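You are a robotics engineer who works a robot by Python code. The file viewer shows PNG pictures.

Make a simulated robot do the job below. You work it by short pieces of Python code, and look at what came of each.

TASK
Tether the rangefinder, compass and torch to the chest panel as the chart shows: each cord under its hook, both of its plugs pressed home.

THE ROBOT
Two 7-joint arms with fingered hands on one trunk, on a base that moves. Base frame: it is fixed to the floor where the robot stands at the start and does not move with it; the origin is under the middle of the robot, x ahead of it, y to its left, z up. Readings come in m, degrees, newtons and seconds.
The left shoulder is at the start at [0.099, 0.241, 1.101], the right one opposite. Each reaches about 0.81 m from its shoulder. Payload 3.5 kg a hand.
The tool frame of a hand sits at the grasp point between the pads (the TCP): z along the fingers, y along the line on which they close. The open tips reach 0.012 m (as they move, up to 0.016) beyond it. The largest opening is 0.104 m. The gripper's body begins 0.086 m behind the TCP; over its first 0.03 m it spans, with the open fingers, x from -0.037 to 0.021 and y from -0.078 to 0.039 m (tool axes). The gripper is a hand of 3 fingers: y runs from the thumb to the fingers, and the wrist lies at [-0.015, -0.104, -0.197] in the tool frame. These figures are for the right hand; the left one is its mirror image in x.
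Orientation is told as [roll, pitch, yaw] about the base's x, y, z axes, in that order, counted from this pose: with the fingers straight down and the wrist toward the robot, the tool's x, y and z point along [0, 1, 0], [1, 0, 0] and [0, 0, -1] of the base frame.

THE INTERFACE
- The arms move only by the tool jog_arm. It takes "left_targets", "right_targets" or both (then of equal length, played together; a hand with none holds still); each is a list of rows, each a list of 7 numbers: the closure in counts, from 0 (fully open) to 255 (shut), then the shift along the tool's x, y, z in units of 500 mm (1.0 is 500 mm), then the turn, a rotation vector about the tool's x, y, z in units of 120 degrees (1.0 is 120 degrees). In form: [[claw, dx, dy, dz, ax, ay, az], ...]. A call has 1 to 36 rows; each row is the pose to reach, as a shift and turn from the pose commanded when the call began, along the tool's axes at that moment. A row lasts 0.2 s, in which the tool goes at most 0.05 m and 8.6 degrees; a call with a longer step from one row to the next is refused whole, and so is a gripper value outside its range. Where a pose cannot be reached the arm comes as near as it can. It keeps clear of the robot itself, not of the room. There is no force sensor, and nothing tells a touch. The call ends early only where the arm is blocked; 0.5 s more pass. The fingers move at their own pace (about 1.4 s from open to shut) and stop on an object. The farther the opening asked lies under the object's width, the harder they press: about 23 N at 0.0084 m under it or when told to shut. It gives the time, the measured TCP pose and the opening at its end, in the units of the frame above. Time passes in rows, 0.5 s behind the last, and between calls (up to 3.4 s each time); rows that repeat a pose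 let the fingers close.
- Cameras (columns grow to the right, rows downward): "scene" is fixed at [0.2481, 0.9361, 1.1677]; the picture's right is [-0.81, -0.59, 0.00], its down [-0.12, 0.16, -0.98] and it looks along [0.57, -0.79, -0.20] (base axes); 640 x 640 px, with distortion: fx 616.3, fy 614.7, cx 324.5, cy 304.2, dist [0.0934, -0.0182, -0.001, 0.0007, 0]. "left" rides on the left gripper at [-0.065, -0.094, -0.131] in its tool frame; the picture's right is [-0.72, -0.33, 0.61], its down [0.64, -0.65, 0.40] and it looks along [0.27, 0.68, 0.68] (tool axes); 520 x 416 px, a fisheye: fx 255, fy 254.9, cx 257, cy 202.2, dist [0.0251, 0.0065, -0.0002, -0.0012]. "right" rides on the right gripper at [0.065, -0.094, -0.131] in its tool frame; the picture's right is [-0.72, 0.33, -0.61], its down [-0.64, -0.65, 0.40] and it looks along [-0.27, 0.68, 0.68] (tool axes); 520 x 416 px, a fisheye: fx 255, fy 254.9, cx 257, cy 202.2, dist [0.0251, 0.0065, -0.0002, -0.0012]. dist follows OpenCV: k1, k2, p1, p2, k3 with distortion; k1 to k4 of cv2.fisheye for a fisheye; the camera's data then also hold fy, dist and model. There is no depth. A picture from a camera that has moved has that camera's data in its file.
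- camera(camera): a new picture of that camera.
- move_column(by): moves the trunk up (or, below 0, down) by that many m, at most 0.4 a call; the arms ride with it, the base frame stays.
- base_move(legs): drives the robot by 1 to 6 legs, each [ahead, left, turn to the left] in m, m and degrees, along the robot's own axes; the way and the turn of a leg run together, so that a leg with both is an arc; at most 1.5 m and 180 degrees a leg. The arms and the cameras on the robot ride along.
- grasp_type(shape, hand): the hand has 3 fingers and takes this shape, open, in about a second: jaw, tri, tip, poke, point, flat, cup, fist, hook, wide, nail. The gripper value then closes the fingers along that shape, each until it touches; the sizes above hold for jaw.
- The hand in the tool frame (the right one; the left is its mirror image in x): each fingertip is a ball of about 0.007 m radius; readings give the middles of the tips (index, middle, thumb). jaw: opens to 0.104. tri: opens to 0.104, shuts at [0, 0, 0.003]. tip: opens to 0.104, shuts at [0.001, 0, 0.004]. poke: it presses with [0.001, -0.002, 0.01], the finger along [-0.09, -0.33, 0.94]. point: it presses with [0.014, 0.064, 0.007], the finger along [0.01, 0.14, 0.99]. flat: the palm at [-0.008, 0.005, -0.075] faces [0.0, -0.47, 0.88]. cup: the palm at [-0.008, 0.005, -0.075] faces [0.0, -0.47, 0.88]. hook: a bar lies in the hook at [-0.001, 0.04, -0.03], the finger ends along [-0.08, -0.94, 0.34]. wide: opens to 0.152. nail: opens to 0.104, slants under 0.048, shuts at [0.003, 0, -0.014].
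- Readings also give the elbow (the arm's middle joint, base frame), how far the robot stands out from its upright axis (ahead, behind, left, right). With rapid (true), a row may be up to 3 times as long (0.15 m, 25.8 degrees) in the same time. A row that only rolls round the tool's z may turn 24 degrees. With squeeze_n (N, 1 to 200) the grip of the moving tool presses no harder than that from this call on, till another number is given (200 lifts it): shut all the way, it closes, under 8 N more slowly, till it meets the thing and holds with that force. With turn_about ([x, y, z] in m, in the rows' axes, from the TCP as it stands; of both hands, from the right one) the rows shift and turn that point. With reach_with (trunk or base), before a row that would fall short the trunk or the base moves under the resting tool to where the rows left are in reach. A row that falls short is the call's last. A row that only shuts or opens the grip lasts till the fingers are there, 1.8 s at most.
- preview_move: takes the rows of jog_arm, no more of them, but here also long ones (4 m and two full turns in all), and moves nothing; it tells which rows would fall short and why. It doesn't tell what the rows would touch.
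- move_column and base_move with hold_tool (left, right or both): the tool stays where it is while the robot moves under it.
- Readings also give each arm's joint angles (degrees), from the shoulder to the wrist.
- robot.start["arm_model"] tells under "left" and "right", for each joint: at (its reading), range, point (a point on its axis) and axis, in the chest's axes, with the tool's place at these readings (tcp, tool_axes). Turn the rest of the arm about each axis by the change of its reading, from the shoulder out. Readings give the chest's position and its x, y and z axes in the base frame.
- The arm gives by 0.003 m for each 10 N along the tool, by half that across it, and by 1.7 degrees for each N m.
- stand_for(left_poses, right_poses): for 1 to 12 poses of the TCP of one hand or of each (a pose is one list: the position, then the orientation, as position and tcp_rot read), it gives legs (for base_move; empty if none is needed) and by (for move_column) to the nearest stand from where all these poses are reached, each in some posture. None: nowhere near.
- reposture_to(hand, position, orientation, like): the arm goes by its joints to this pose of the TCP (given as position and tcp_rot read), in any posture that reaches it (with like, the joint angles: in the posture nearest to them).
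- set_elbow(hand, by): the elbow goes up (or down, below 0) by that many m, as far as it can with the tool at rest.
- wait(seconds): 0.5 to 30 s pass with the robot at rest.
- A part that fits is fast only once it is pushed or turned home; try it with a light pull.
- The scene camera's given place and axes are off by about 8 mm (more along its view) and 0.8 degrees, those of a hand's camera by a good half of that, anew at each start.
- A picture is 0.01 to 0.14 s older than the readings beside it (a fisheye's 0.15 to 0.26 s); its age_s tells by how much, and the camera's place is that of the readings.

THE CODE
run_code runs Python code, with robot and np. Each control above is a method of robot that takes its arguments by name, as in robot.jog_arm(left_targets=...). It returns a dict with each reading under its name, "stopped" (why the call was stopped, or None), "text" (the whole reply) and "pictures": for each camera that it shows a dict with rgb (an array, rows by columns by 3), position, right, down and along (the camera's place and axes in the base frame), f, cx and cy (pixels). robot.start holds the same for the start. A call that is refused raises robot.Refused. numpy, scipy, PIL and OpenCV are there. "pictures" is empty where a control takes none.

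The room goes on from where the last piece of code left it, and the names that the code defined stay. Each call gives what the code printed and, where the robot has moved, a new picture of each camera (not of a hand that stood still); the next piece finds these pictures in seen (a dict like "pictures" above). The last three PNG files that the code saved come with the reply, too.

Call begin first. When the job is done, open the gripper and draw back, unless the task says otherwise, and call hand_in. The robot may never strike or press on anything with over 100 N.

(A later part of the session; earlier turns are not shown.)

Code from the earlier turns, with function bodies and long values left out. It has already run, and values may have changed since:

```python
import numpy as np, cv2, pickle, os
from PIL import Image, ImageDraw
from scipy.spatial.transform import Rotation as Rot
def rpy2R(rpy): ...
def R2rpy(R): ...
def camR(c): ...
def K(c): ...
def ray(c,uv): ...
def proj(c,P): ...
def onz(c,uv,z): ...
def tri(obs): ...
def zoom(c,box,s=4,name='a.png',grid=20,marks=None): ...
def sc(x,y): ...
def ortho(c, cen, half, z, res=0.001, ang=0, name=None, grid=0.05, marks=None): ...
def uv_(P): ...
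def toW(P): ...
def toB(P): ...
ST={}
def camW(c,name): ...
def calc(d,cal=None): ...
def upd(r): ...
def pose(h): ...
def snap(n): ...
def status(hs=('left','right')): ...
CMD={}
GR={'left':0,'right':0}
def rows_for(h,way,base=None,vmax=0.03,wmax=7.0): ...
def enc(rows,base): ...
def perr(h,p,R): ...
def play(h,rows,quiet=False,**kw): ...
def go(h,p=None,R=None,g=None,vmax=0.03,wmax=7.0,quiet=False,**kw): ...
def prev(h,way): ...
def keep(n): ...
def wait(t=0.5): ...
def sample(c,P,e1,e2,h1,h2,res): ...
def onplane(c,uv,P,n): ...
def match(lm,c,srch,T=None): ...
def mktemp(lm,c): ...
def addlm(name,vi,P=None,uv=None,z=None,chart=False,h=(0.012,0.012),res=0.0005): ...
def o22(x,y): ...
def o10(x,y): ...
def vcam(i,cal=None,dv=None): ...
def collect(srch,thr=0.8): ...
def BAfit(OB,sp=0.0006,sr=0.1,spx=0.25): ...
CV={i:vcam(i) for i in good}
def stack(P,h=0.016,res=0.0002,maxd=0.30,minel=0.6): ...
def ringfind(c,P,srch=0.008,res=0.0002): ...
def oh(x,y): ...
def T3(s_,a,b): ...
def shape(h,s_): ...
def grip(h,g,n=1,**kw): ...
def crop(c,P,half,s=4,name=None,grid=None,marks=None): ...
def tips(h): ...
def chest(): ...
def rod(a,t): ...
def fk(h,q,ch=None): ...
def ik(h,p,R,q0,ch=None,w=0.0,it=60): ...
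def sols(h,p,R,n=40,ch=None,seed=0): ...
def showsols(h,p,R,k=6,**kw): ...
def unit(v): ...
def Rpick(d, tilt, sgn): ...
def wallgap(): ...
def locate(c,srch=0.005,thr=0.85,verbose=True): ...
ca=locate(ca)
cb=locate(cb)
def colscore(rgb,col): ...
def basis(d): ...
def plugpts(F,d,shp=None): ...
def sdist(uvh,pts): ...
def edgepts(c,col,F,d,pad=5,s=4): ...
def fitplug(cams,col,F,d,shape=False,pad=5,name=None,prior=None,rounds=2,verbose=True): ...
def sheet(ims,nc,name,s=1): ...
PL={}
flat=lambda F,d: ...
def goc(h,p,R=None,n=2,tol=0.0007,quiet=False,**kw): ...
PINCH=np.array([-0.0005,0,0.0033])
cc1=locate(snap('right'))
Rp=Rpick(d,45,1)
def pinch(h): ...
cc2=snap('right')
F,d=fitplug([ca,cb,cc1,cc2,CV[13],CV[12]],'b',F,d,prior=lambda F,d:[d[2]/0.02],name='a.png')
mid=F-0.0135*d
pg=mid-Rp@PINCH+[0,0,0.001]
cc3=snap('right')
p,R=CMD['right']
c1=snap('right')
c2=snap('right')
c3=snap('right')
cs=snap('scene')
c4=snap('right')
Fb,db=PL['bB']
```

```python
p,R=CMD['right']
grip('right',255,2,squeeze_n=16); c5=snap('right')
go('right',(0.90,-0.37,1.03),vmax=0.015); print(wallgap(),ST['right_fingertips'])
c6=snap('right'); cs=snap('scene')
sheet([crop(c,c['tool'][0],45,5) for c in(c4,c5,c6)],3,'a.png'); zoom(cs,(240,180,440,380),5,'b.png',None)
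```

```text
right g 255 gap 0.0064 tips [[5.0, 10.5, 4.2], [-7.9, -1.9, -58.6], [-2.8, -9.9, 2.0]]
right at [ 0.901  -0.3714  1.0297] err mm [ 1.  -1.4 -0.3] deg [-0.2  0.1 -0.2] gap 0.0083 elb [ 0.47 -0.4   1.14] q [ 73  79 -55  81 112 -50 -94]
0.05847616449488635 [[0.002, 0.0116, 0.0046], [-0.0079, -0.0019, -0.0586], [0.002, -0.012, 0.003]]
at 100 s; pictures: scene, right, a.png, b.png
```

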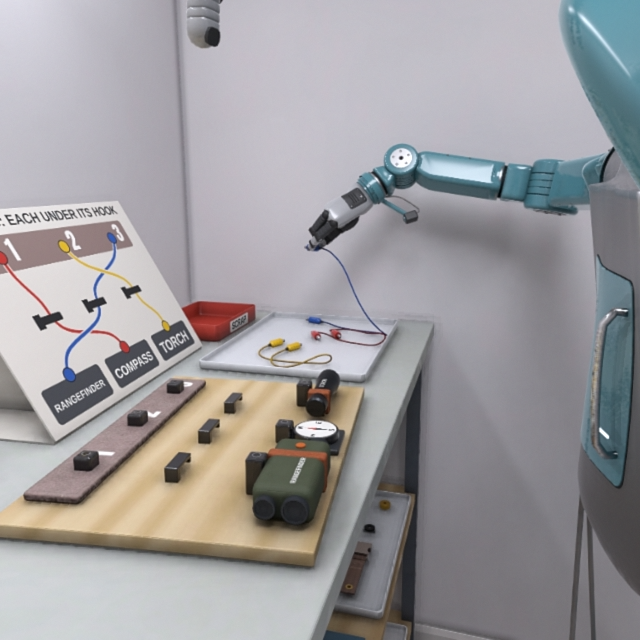

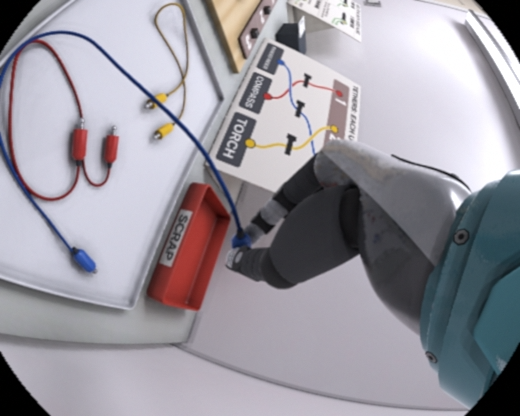

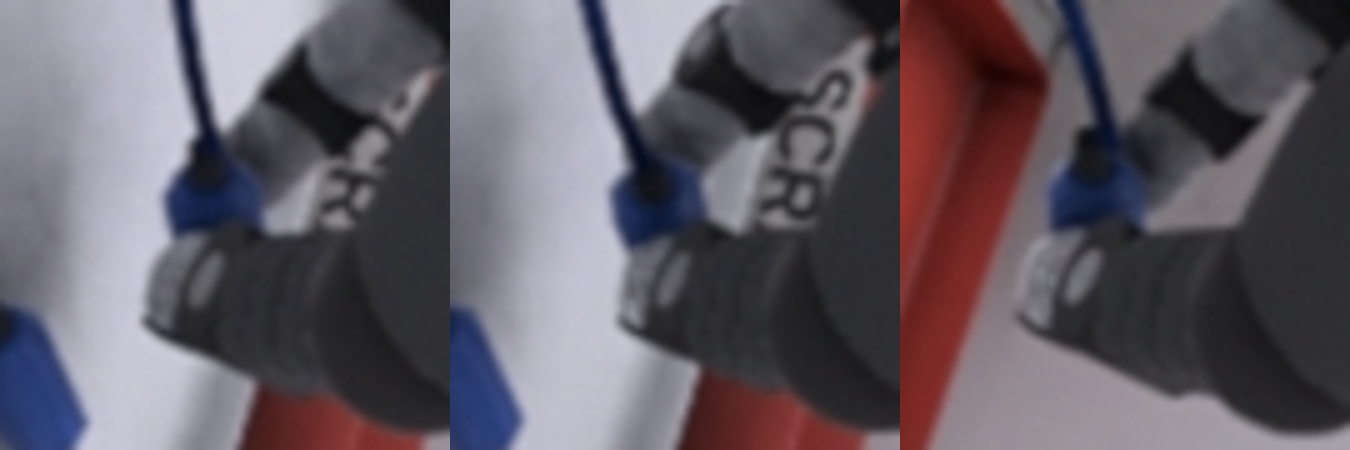

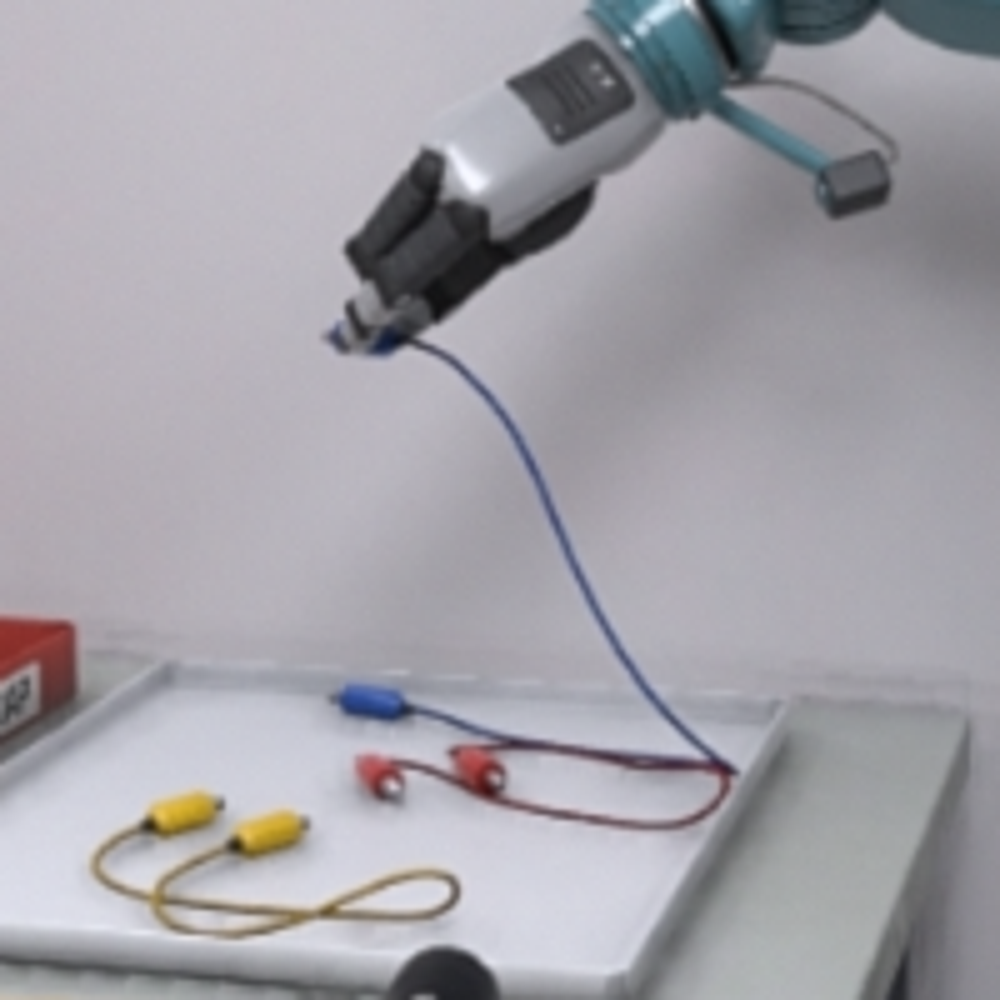

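```python
grip('right',255,1,squeeze_n=10)
r=upd(robot.move_column(by=0.2)); CMD.clear(); status(); print(wallgap(),ST['right_fingertips'])
cs1=snap('scene')
r=upd(robot.move_column(by=0.12)); CMD.clear(); status(); print(wallgap(),ST['right_fingertips'])
cs2=snap('scene')
sheet([zoom(c,(200,0,480,380),3,None,None) for c in(cs1,cs2)],2,'a.png')
```

```text
right g 255 gap 0.0082 tips [[2.0, 11.6, 4.6], [-7.9, -1.9, -58.6], [0.0, -12.8, 2.6]]
left [0.7722 0.4779 1.4571] rpy [  0.  -19.8  -9.9] gap 0.1038 jaw elb [0.508 0.632 1.371] q [85.9, 59.7, -26.0, 107.6, 72.7, -98.1, 24.8]
right [ 0.9007 -0.3711  1.2288] rpy [-44.9   0.2  69.5] gap 0.0075 tip elb [ 0.484 -0.358  1.291] q [55.4, 60.9, -25.3, 68.7, 91.7, -64.4, -94.4]
t 106.5 base [0.3121 0.1365] -0.2 chest [0.3246 0.1372 1.3638] travel [-0.459, 0.295]
0.05753255612901209 [[0.002, 0.0116, 0.0046], [-0.0079, -0.0034, -0.0583], [0.0003, -0.0119, 0.0033]]
left [0.7726 0.4773 1.5774] rpy [ -0.  -19.9  -9.9] gap 0.1038 jaw elb [0.519 0.619 1.485] q [81.7, 55.2, -21.4, 106.0, 68.6, -101.1, 22.4]
right [ 0.9002 -0.3704  1.349 ] rpy [-44.9   0.2  69.5] gap 0.0075 tip elb [ 0.497 -0.338  1.391] q [52.3, 52.2, -11.2, 65.5, 79.5, -72.7, -96.3]
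t 108.8 base [0.312  0.1366] -0.2 chest [0.3149 0.1369 1.4839] travel [-0.579, 0.175]
0.057569206251684546 [[0.002, 0.0116, 0.0046], [-0.0079, -0.0034, -0.0583], [0.0003, -0.0119, 0.0033]]
at 109 s; pictures: scene, right, left, a.png
```

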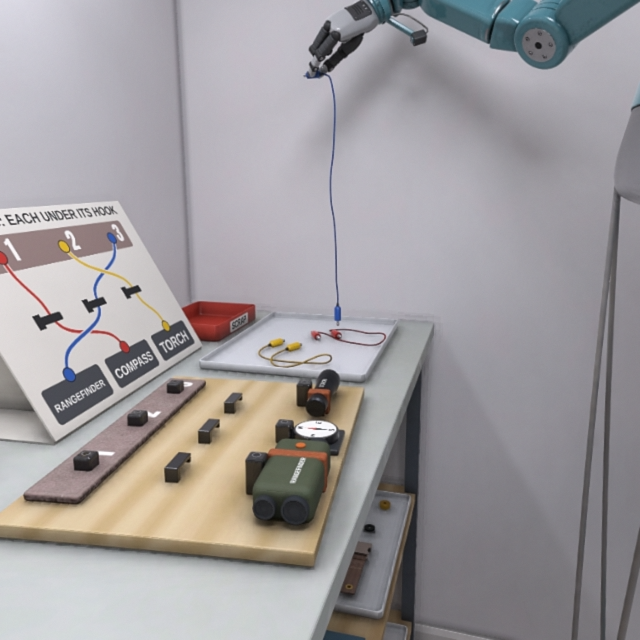

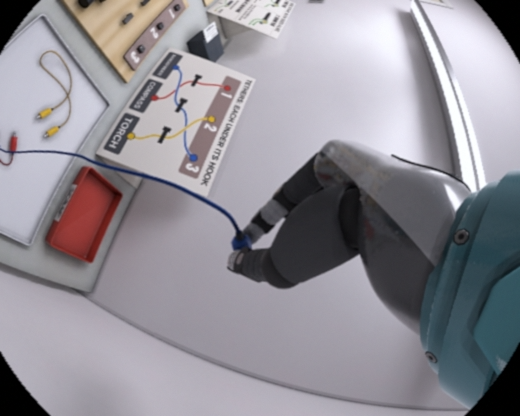

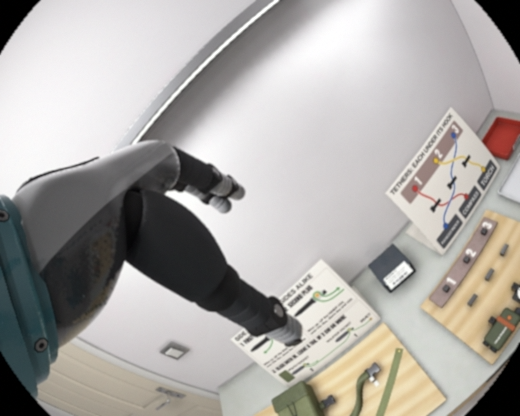

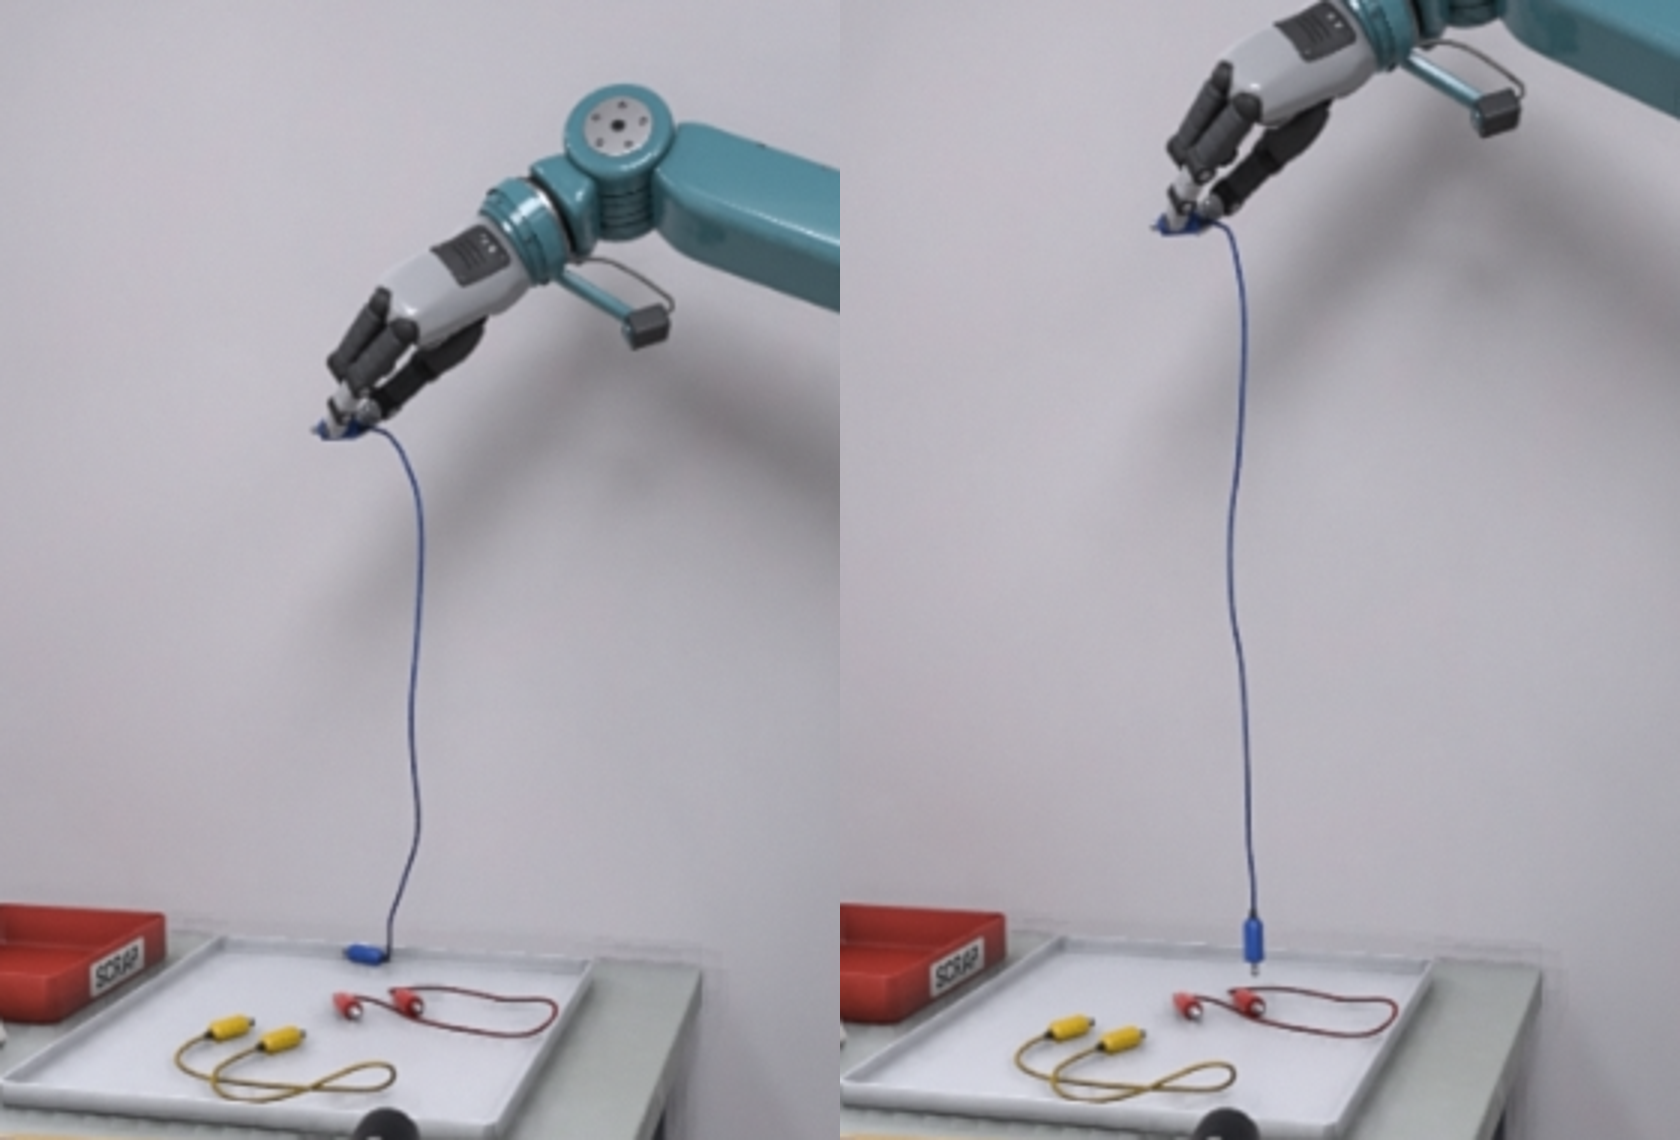

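```python
lib9=r'''
def smooth_rows(h,p1,R1=None,n=12,g=None):
    p0,Ra=CMD.get(h,pose(h)); R1=Ra if R1 is None else R1; p1=p0 if p1 is None else np.array(p1,float); rv=Rot.from_matrix(Ra.T@R1).as_rotvec(); rows=[]
    n=int(max(n,np.ceil(1.6*np.linalg.norm(p1-p0)/0.045),np.ceil(1.6*np.degrees(np.linalg.norm(rv))/8.0)))
    for i in range(1,n+1):
        t=0.5-0.5*np.cos(np.pi*i/n); rows.append((p0+(p1-p0)*t,Ra@Rot.from_rotvec(rv*t).as_matrix(),GR[h] if g is None else g))
    return rows
def gos(h,p1,R1=None,n=12,quiet=False,**kw): return play(h,smooth_rows(h,p1,R1,n),quiet,**kw)
'''
open('lib.py','a').write(lib9); exec(lib9)
GR['right']=255
gos('right',(0.88,-0.33,1.45),n=10)
gos('right',(0.86,0.10,1.46),n=30); print(ST['right_fingertips'])
go('left',(0.82,0.32,1.10),rpy2R((-30,0,0)))
shape('left','tri'); ims=[]
for g in(190,215,228):
    grip('left',g,2); cs=snap('scene'); cl=snap('left'); ims+=[crop(cs,pose('left')[0],60,4,marks=tips('left')),crop(cl,pose('left')[0],60,4,marks=tips('left'))]
sheet(ims,2,'a.png'); status()
```

```text
right at [ 0.8796 -0.3301  1.4501] err mm [-0.4 -0.1  0.1] deg [ 0.  -0.2 -0.1] gap 0.0075 elb [ 0.51 -0.34  1.42] q [ 63  54 -14  76  77 -82 -81]
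right at [0.861  0.1003 1.4621] err mm [1.  0.3 2.1] deg [ 0.1 -0.1 -0.2] gap 0.0075 elb [ 0.62 -0.15  1.42] q [ 76  12 -45 100  39 -90 -25]
[[0.002, 0.0116, 0.0046], [-0.0079, -0.0034, -0.0583], [0.0003, -0.0119, 0.0033]]
left at [0.8174 0.3192 1.0998] err mm [-2.6 -0.8 -0.2] deg [-0.  -0.1 -0.3] gap 0.1038 elb [0.45 0.54 1.26] q [ 23  36 -31  93  48 -49  35]
left g 190 gap 0.0262 tips [[-8.7, 19.6, 3.8], [8.5, 20.2, 4.4], [0.3, -20.5, 2.9]]
left g 215 gap 0.0173 tips [[-7.7, 13.9, 3.9], [9.3, 13.5, 2.9], [0.7, -11.8, 2.4]]
left g 228 gap 0.0089 tips [[-8.5, 12.2, 3.6], [9.2, 12.6, 4.9], [-0.4, -11.9, 3.1]]
left [0.8175 0.3194 1.1002] rpy [-29.8  -0.1  -0.2] gap 0.0089 tri elb [0.454 0.544 1.261] q [23.3, 36.0, -31.3, 93.1, 48.0, -49.3, 35.0]
right [0.8609 0.1001 1.4621] rpy [-45.    0.2  69.4] gap 0.0075 tip elb [ 0.627 -0.149  1.427] q [75.5, 12.3, -44.9, 99.5, 39.3, -89.8, -24.6]
t 127.9 base [0.3119 0.1365] -0.2 chest [0.3146 0.137  1.484 ] travel [-0.579, 0.175]
at 128 s; pictures: scene, right, left, a.png
```

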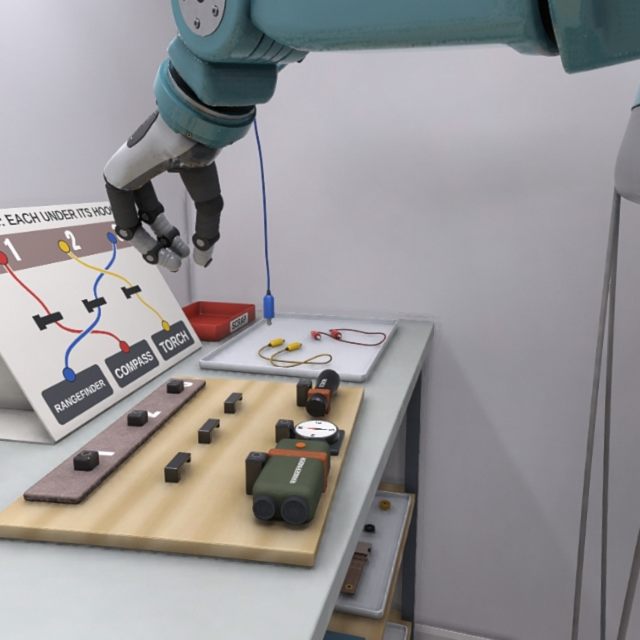

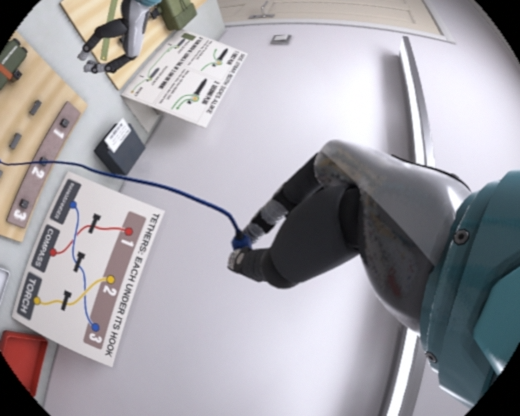

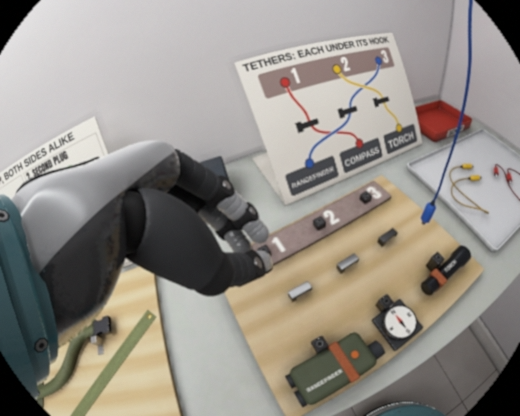

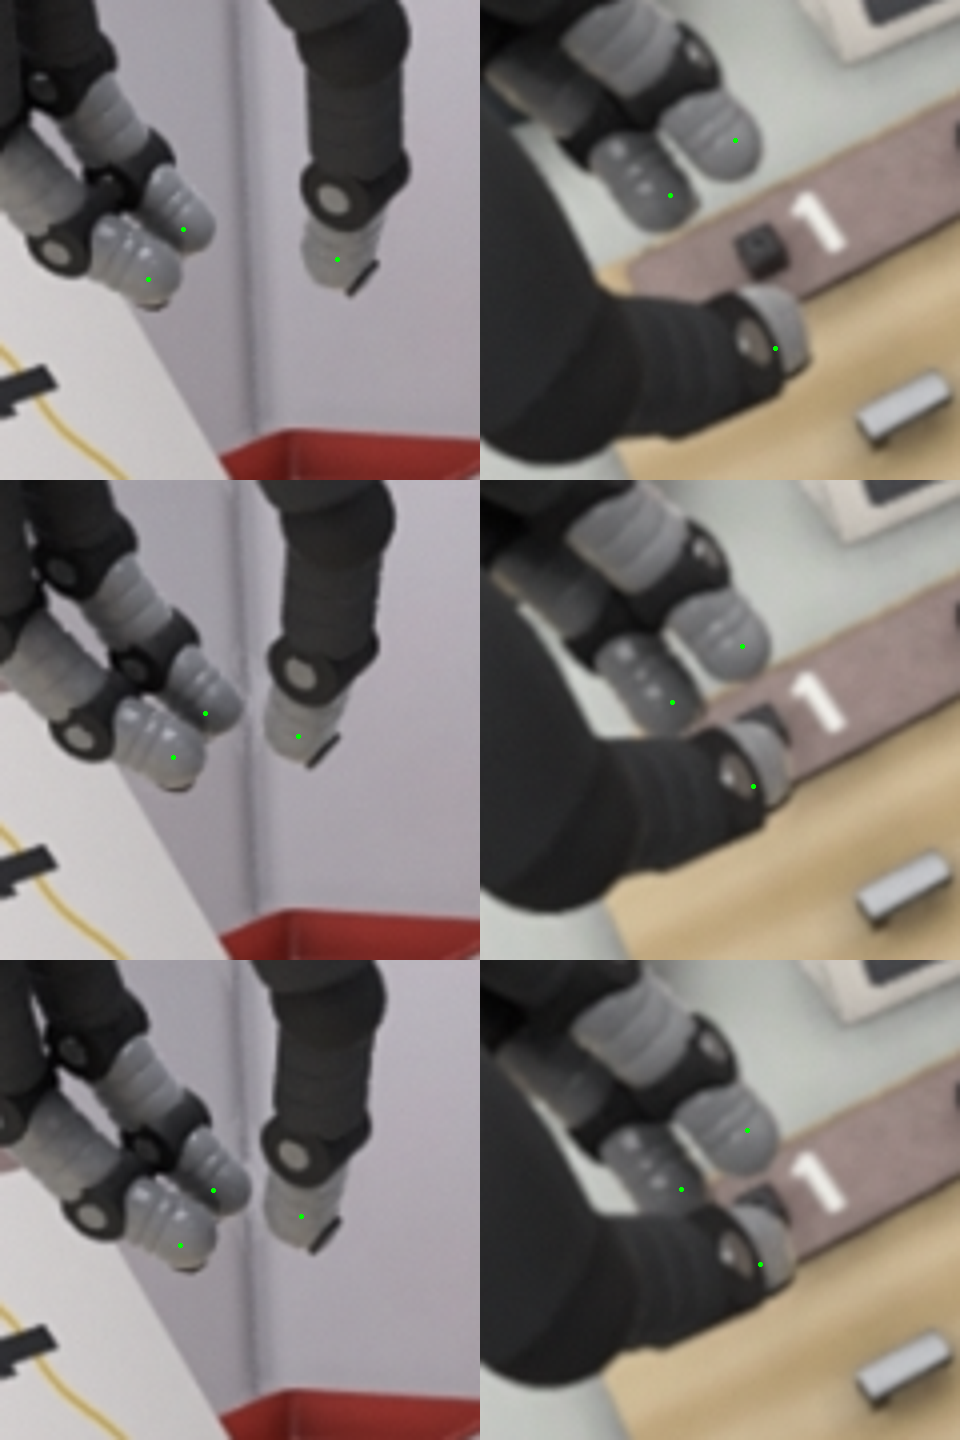

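```python
def blobs(c,col,thr=45,minpx=12,k=3):
    m=(colscore(c['rgb'],col)>thr).astype(np.uint8); m=cv2.morphologyEx(m,cv2.MORPH_OPEN,np.ones((k,k),np.uint8))
    n,lab,st,cen=cv2.connectedComponentsWithStats(m); return [(cen[i],st[i,4]) for i in range(1,n) if st[i,4]>=minpx]
def near(c,col,uv,**kw):
    b=blobs(c,col,**kw); return min(b,key=lambda x:np.linalg.norm(x[0]-uv))[0]
grip('left',150,1)
for i in range(6):
    cs=snap('scene'); print(ST['time'],near(cs,'b',(268,307),k=5)); wait(0.5)
go('left',(0.83,0.20,1.03),rpy2R((-25,0,0)))
cs=snap('scene'); cl=locate(snap('left'))
print(blobs(cs,'b',k=5),blobs(cl,'b',k=5))
```

```text
left g 150 gap 0.0408 tips [[-9.4, 26.9, 4.0], [8.4, 29.4, 4.4], [0.1, -30.4, 3.5]]
128.9 [268.1864 305.9619]
129.4 [268.1646 305.9789]
129.9 [268.159 305.954]
130.4 [268.1042 306.0708]
130.9 [268.1429 306.    ]
131.5 [268.159 305.954]
left at [0.8286 0.2009 1.0311] err mm [-1.4  0.9  1.1] deg [ 0.3  0.1 -0. ] gap 0.0408 elb [0.48 0.44 1.23] q [ 26  15 -39  78  23 -47  43]
locate left 15 shift mm [-0.4 -0.5 -0.7] deg [-0.03  0.08  0.03] rms 0.07
[(array([452.6136,  87.4076]), np.int32(23747)), (array([342.,  80.]), np.int32(25)), (array([251.7344, 166.6361]), np.int32(305)), (array([235.0392, 186.0028]), np.int32(357)), (array([111., 237.]), np.int32(25)), (array([271., 314.]), np.int32(25)), (array([ 68.8017, 374.2241]), np.int32(116))] [(array([337.8889,  24.1111]), np.int32(45)), (array([254.5814, 153.4186]), np.int32(86)), (array([368.6328, 215.3642]), np.int32(335))]
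at 134 s; pictures: scene, left
```

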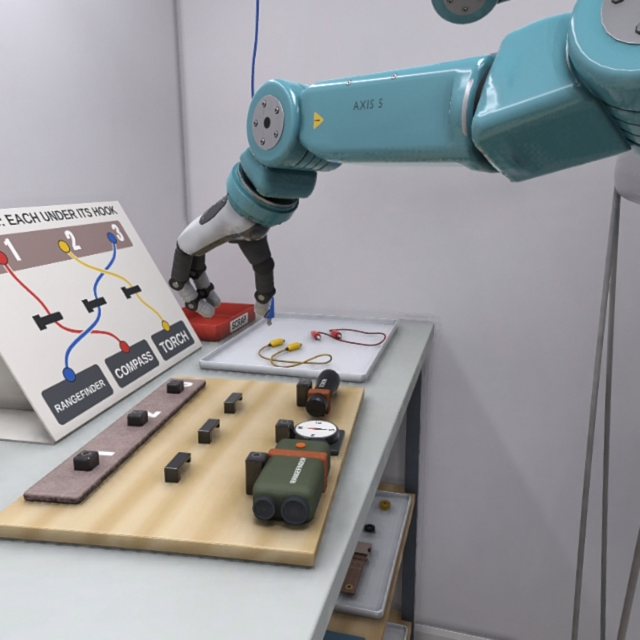

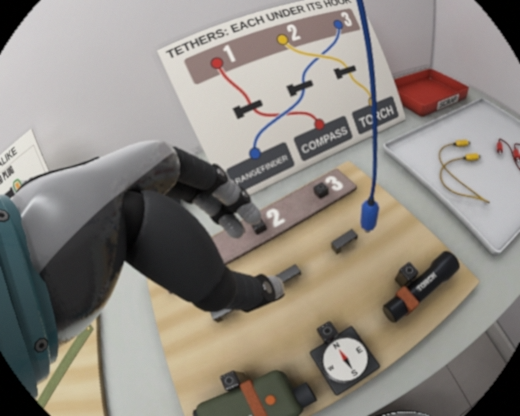

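```python
cs0=snap('scene')
Pm,e=tri([(cs0,(268.15,306)),(cl,(368.6,215.4))]); print(Pm,e)
F,d=fitplug([cs0,cl],'b',Pm+[0,0,-0.0135],(0,0,-1),prior=lambda F,d:d[:2]/0.03)
RL=rpy2R((-25,0,0)); TRI=np.array([0,0.0,0.0035])
tg=F-0.0145*d-RL@TRI
go('left',tg+[0,0.04,0.0],RL,vmax=0.015)
cl2=locate(snap('left')); cs=snap('scene')
F,d=fitplug([cs,cl,cl2],'b',F,d,prior=lambda F,d:d[:2]/0.03,name='a.png')
crop(cl2,pose('left')[0],70,6,'b.png',marks=list(tips('left'))+[F])
```

```text
[0.8239 0.107  1.0106] [ 0.4  0.1 -0.2 -0.2]
plug b F [0.8248 0.1056 0.9975] d [ 0.022 -0.029 -0.999] mid [0.8245 0.106  1.01  ] n 2 med [0.27 0.72] 
left at [0.8229 0.1472 1.0156] err mm [-1.5 -0.3  0.5] deg [ 0.3  0.1 -0. ] gap 0.0408 elb [0.49 0.4  1.22] q [ 26   7 -40  72  16 -46  46]
locate left 8 shift mm [-0.4  0.5 -0.5] deg [-0.01  0.05 -0.05] rms 0.07
plug b F [0.8248 0.1058 0.9971] d [ 0.015 -0.028 -0.999] mid [0.8246 0.1061 1.0096] n 3 med [0.25 0.65 0.98]
at 135 s; pictures: scene, left, a.png, b.png
```

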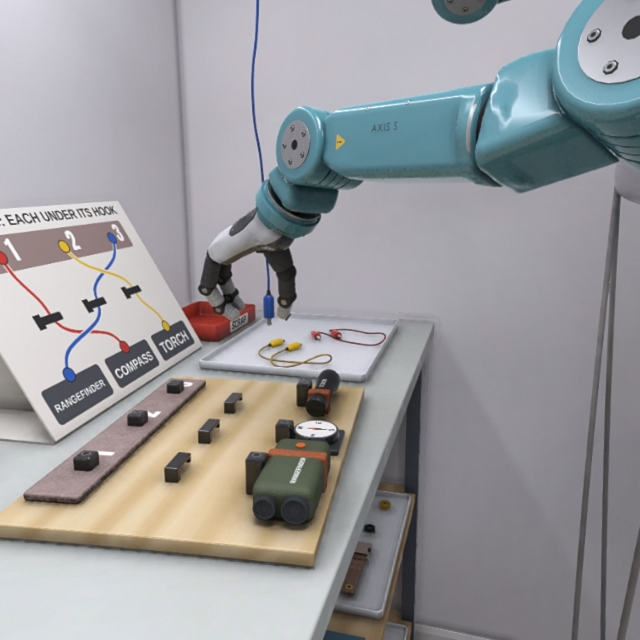

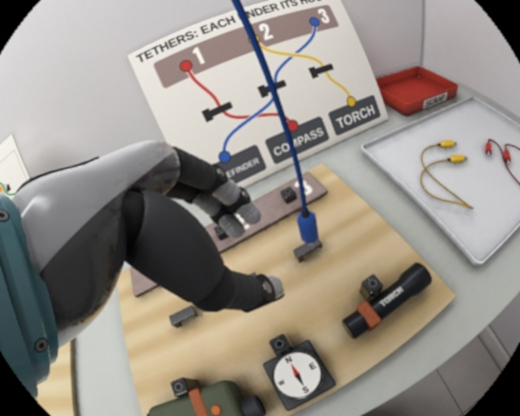

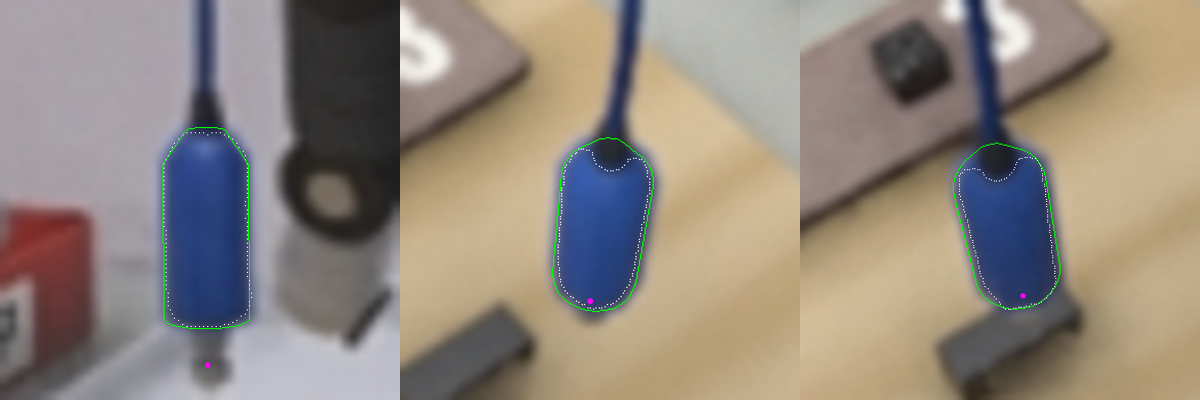

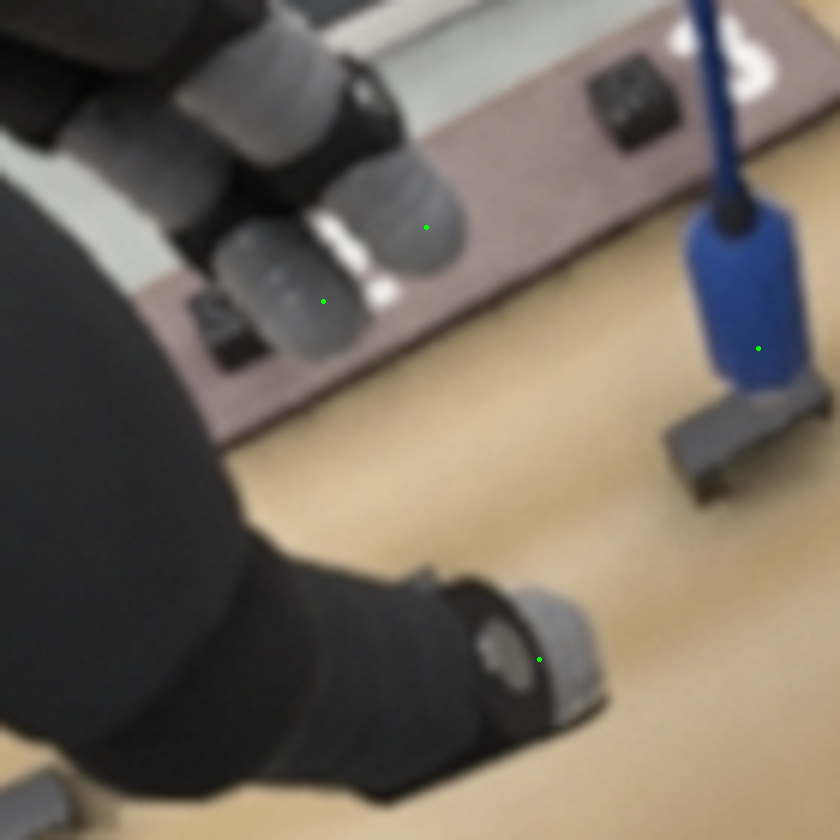

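```python
TRI=np.array([0,0.001,0.0035])
tg=F-0.0140*d-RL@TRI
goc('left',tg,RL,vmax=0.012)
grip('left',195,1)
cl3=locate(snap('left')); cs3=snap('scene')
F2,d2=fitplug([cs3,cl3],'b',F,d,prior=lambda F,d:d[:2]/0.03)
print('tips',tips('left')-F2)
sheet([crop(cl3,pose('left')[0],45,6,marks=list(tips('left'))+[F2]),crop(cs3,pose('left')[0],45,6,marks=list(tips('left'))+[F2])],2,'a.png')
```

```text
left at [0.8242 0.1083 1.0146] err mm [0.7 0.6 0.3] deg [-0.3 -0.1 -0. ] gap 0.0408 elb [0.49 0.36 1.22] q [ 28   1 -41  67  11 -44  48]
left g 195 gap 0.0234 tips [[-9.4, 19.4, 4.0], [9.3, 19.7, 4.4], [-0.1, -17.8, 2.6]]
locate left 10 shift mm [-1.  -0.3  0.6] deg [ 0.02  0.01 -0.06] rms 0.07
plug b F [0.8248 0.1063 0.997 ] d [ 0.003  0.01  -1.   ] mid [0.8248 0.1062 1.0095] n 2 med [0.44 1.21] 
tips [[ 0.0187 -0.008   0.0178]
 [ 0.019   0.0087  0.0094]
 [-0.0185  0.001   0.0151]]
at 138 s; pictures: scene, left, a.png
```

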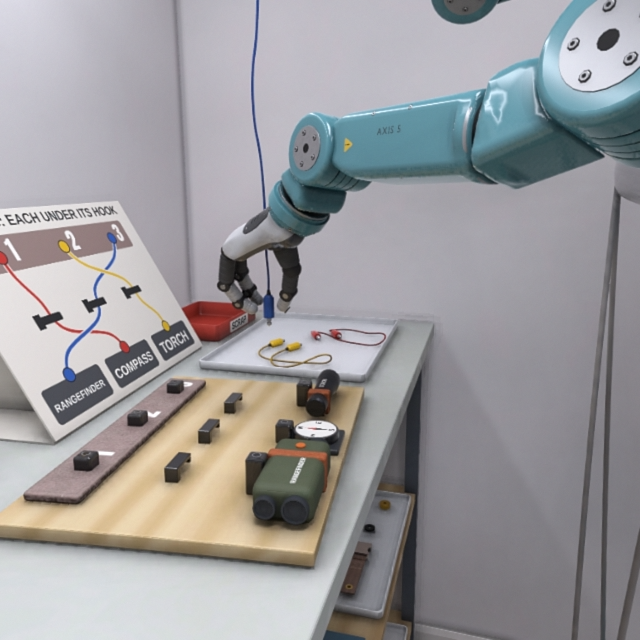

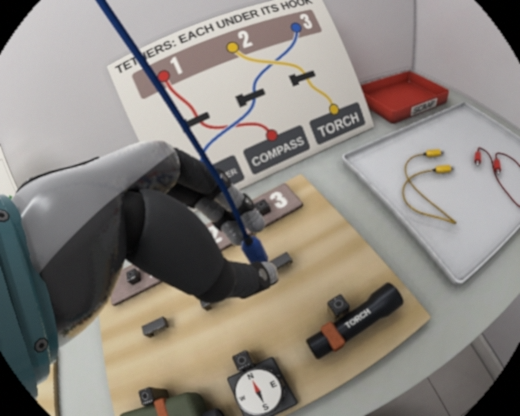

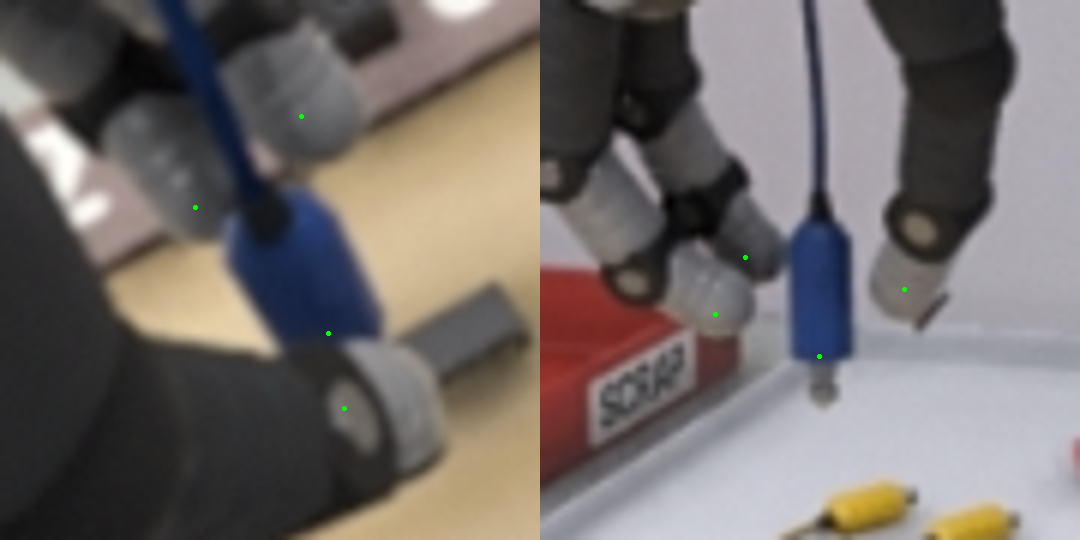

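```python
grip('left',255,2,squeeze_n=6)
cl4=locate(snap('left')); cs4=snap('scene')
grip('left',255,3,squeeze_n=12); wait(0.5); print(ST['left_fingertips'])
cl5=locate(snap('left')); cs5=snap('scene')
sheet([crop(c,pose('left')[0],45,6,marks=list(tips('left'))) for c in(cl4,cs4,cl5,cs5)],2,'a.png')
```

```text
left g 255 gap 0.0055 tips [[-7.7, 8.5, 4.0], [8.2, 10.9, 4.1], [-1.9, -11.1, 2.9]]
locate left 12 shift mm [-1.  -0.3  0.7] deg [ 0.02 -0.02 -0.04] rms 0.06
left g 255 gap 0.0053 tips [[-7.6, 7.1, 3.2], [8.3, 10.3, 3.8], [-1.3, -9.8, 2.2]]
[[-0.0076, 0.0071, 0.0032], [0.0083, 0.0103, 0.0038], [-0.0013, -0.0098, 0.0022]]
locate left 12 shift mm [-1.  -0.3  0.7] deg [ 0.02 -0.02 -0.05] rms 0.06
at 141 s; pictures: scene, left, a.png
```

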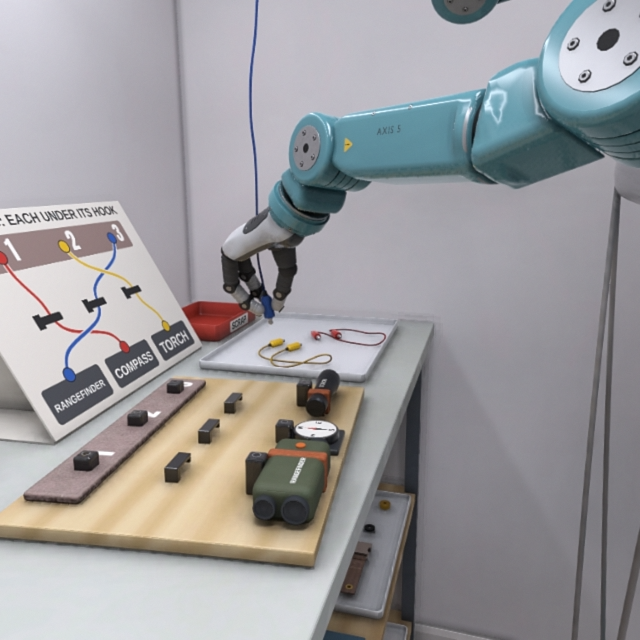

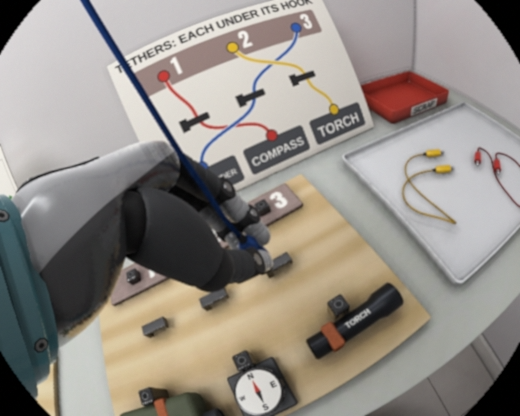

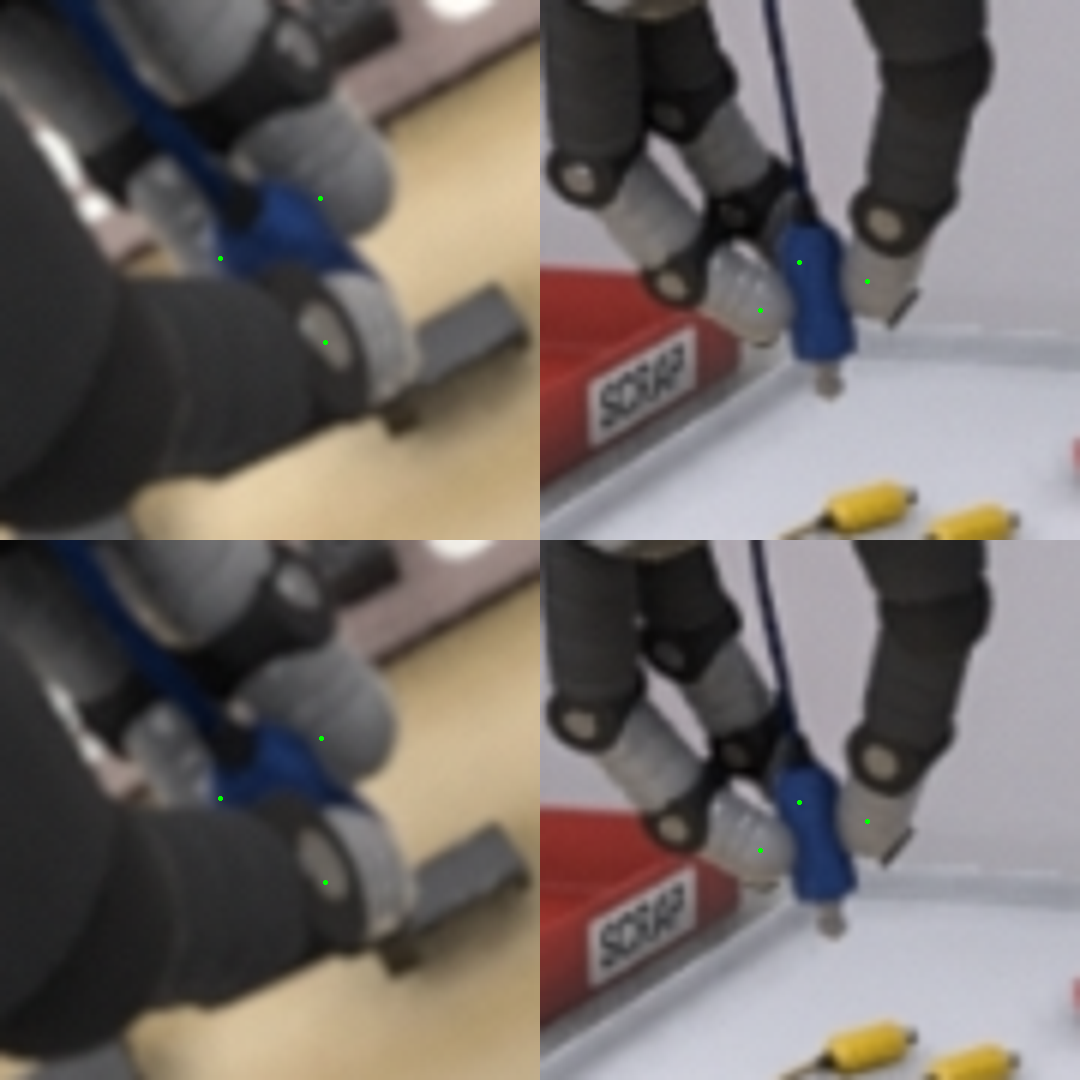

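```python
gos('left',CMD['left'][0]+[0,0.0,0.04],n=5)
gos('right',(0.88,-0.10,1.40),n=10)
gos('left',(0.82,0.18,1.15),n=8)
cs1=snap('scene')
gos('right',(0.90,-0.08,1.22),rpy2R((-10,0,30)),n=14)
cs2=snap('scene')
gos('right',(0.92,-0.02,1.15),rpy2R((40,0,0)),n=14)
print(ST['right_fingertips'],ST['left_fingertips'])
sheet([Image.fromarray(c['rgb']) for c in(cs1,cs2)],2,'a.png')
```

```text
left at [0.8227 0.1078 1.0545] err mm [-0.8  0.1  0.2] deg [-0.3 -0.  -0. ] gap 0.0043 elb [0.49 0.37 1.23] q [ 28   3 -41  76  12 -52  50]
right at [ 0.8789 -0.1007  1.4009] err mm [-1.1 -0.7  0.9] deg [ 0.1 -0.3 -0.1] gap 0.0092 elb [ 0.55 -0.29  1.38] q [ 58  40 -29 106  55 -77 -45]
left at [0.8202 0.1784 1.1509] err mm [ 0.2 -1.6  0.9] deg [-0.3 -0.1  0.1] gap 0.0044 elb [0.51 0.45 1.24] q [ 31  16 -38  97  24 -68  51]
right at [ 0.9013 -0.0795  1.2192] err mm [ 1.3  0.5 -0.8] deg [ 0.1 -0.3 -0.2] gap 0.0092 elb [ 0.56 -0.22  1.32] q [ 49  25 -31  83  37 -77  -6]
right at [ 0.9197 -0.0187  1.1505] err mm [-0.3  1.3  0.5] deg [ 0.1 -0.1  0. ] gap 0.0092 elb [ 0.54 -0.17  1.27] q [ 39  14 -12  64  52 -58  11]
[[0.0009, 0.0104, 0.0035], [-0.0082, -0.003, -0.0571], [0.0009, -0.0128, 0.0031]] [[-0.008, 0.0069, 0.0036], [0.0089, 0.0101, 0.0056], [-0.0009, -0.0082, 0.0034]]
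at 153 s; pictures: scene, right, left, a.png
```

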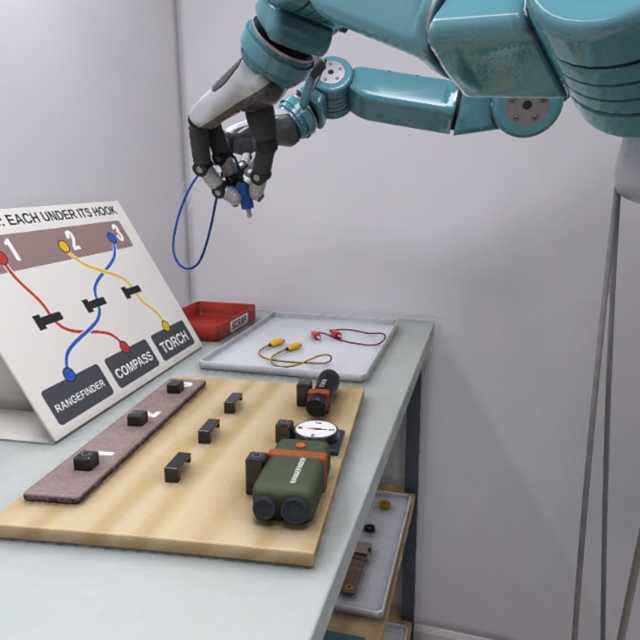

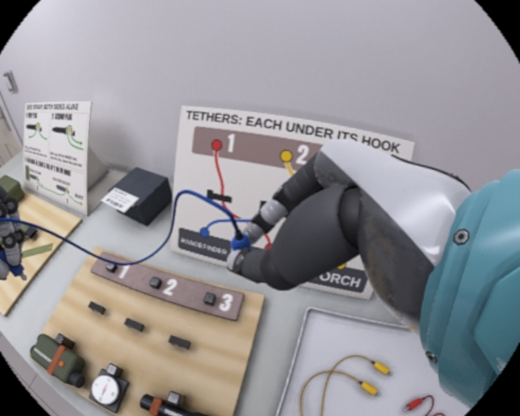

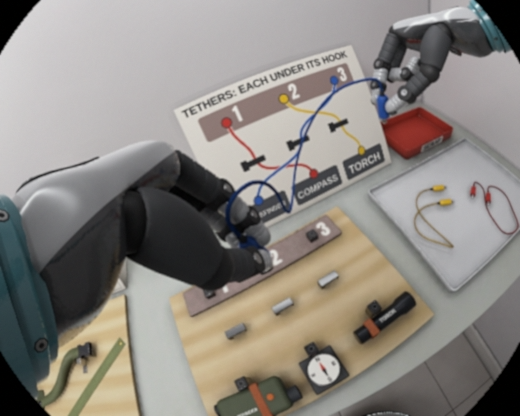

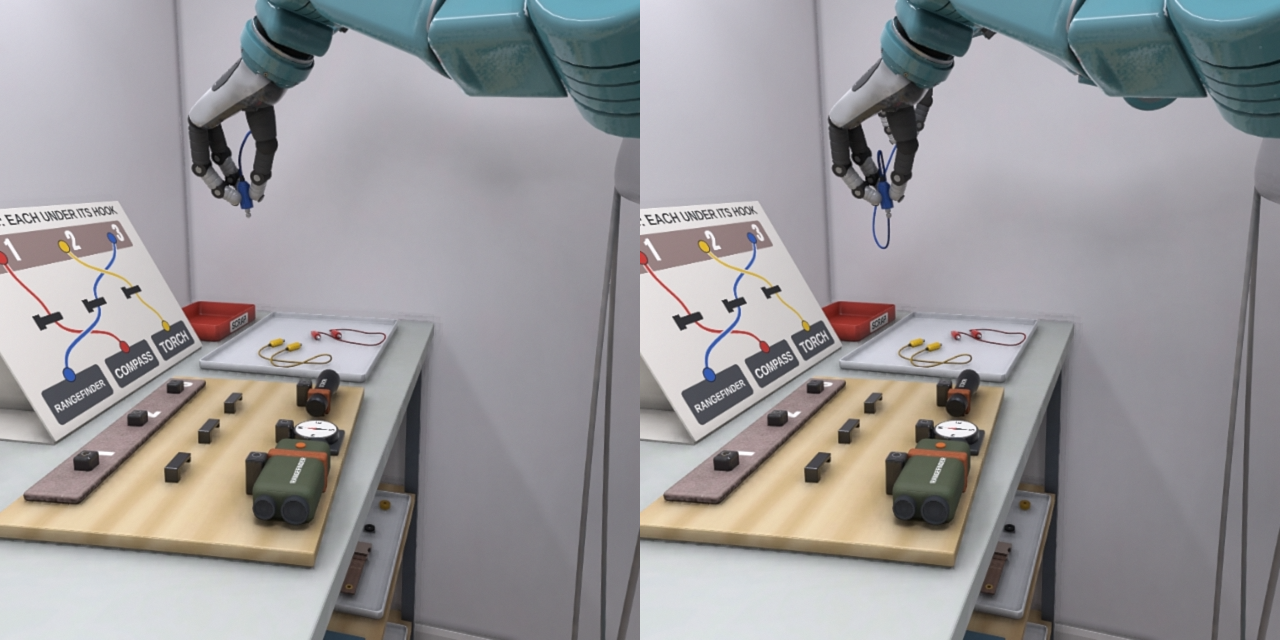

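```python
lib10=r'''
def rtool(c):
    # tool pose refined by the located camera
    c0=calc(c); p,R=c['tool']; D=camR(c)@camR(c0).T
    return c['position']+D@(p-c0['position']), D@R
def obs(verbose=False):
    o={n:snap(n) for n in('left','right','scene')}
    for h in('left','right'):
        o[h]=locate(o[h],verbose=verbose); o['T'+h]=rtool(o[h]); o['tips'+h]=np.array(ST[h+'_fingertips'])
    return o
def intool(c,T):
    p,R=T; d=dict(c); d['position']=R.T@(c['position']-p)
    for k in('right','down','along'): d[k]=R.T@c[k]
    return d
IH={}
def inhand(h,os_,col,F,d,cams=('left','right','scene'),name=None,**kw):
    cs=[intool(o[n],o['T'+h]) for o in os_ for n in cams]
    return fitplug(cs,col,F,d,name=name,**kw)
def plugW(h,T=None):
    p,R=T or pose(h); F,d=IH[h]; return p+R@F,R@d
'''
open('lib.py','a').write(lib10); exec(lib10)
r=upd(robot.move_column(by=-0.08)); CMD.clear()
r=upd(robot.move_column(by=-0.15,hold_tool='both')); CMD.clear(); status()
gos('left',(0.83,0.20,1.07),rpy2R((-25,0,-15)),n=6); gos('right',(0.88,0.02,1.04),rpy2R((40,0,0)),n=6)
o1=obs(True)
sheet([crop(o1[n],o1['T'+h][0],36,7) for h in('left','right') for n in('left','right','scene')],3,'a.png')
```

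```text
left [0.8189 0.1806 1.0712] rpy [-25.5  -0.1   0. ] gap 0.0021 tri elb [0.571 0.399 1.032] q [43.7, 6.6, -24.6, 114.2, 23.6, -100.2, 47.7]
right [ 0.9204 -0.0198  1.0723] rpy [40.1 -0.3 -0.1] gap 0.0065 tip elb [ 0.585 -0.189  1.062] q [48.5, 17.4, -9.5, 87.9, 48.1, -80.2, 30.8]
t 157.6 base [0.312  0.1366] -0.2 chest [0.344  0.1375 1.2564] travel [-0.349, 0.405]
left at [0.8312 0.1993 1.0689] err mm [ 1.2 -0.7 -1.1] deg [0.2 0.  0.2] gap 0.0021 elb [0.59 0.45 1.06] q [ 49  16 -25 106  44 -92  36]
right at [0.8822 0.0209 1.041 ] err mm [2.2 0.9 1. ] deg [ 0.1 -0.3 -0.1] gap 0.0089 elb [ 0.55 -0.18  1.03] q [ 40  15 -12  99  43 -79  37]
locate left 12 shift mm [ 0.3 -0.9 -0.6] deg [-0.05  0.06 -0.08] rms 0.08
locate right 7 shift mm [ 3.  -1.1  2. ] deg [0.18 0.03 0.04] rms 0.12
at 161 s; pictures: scene, right, left, a.png
```

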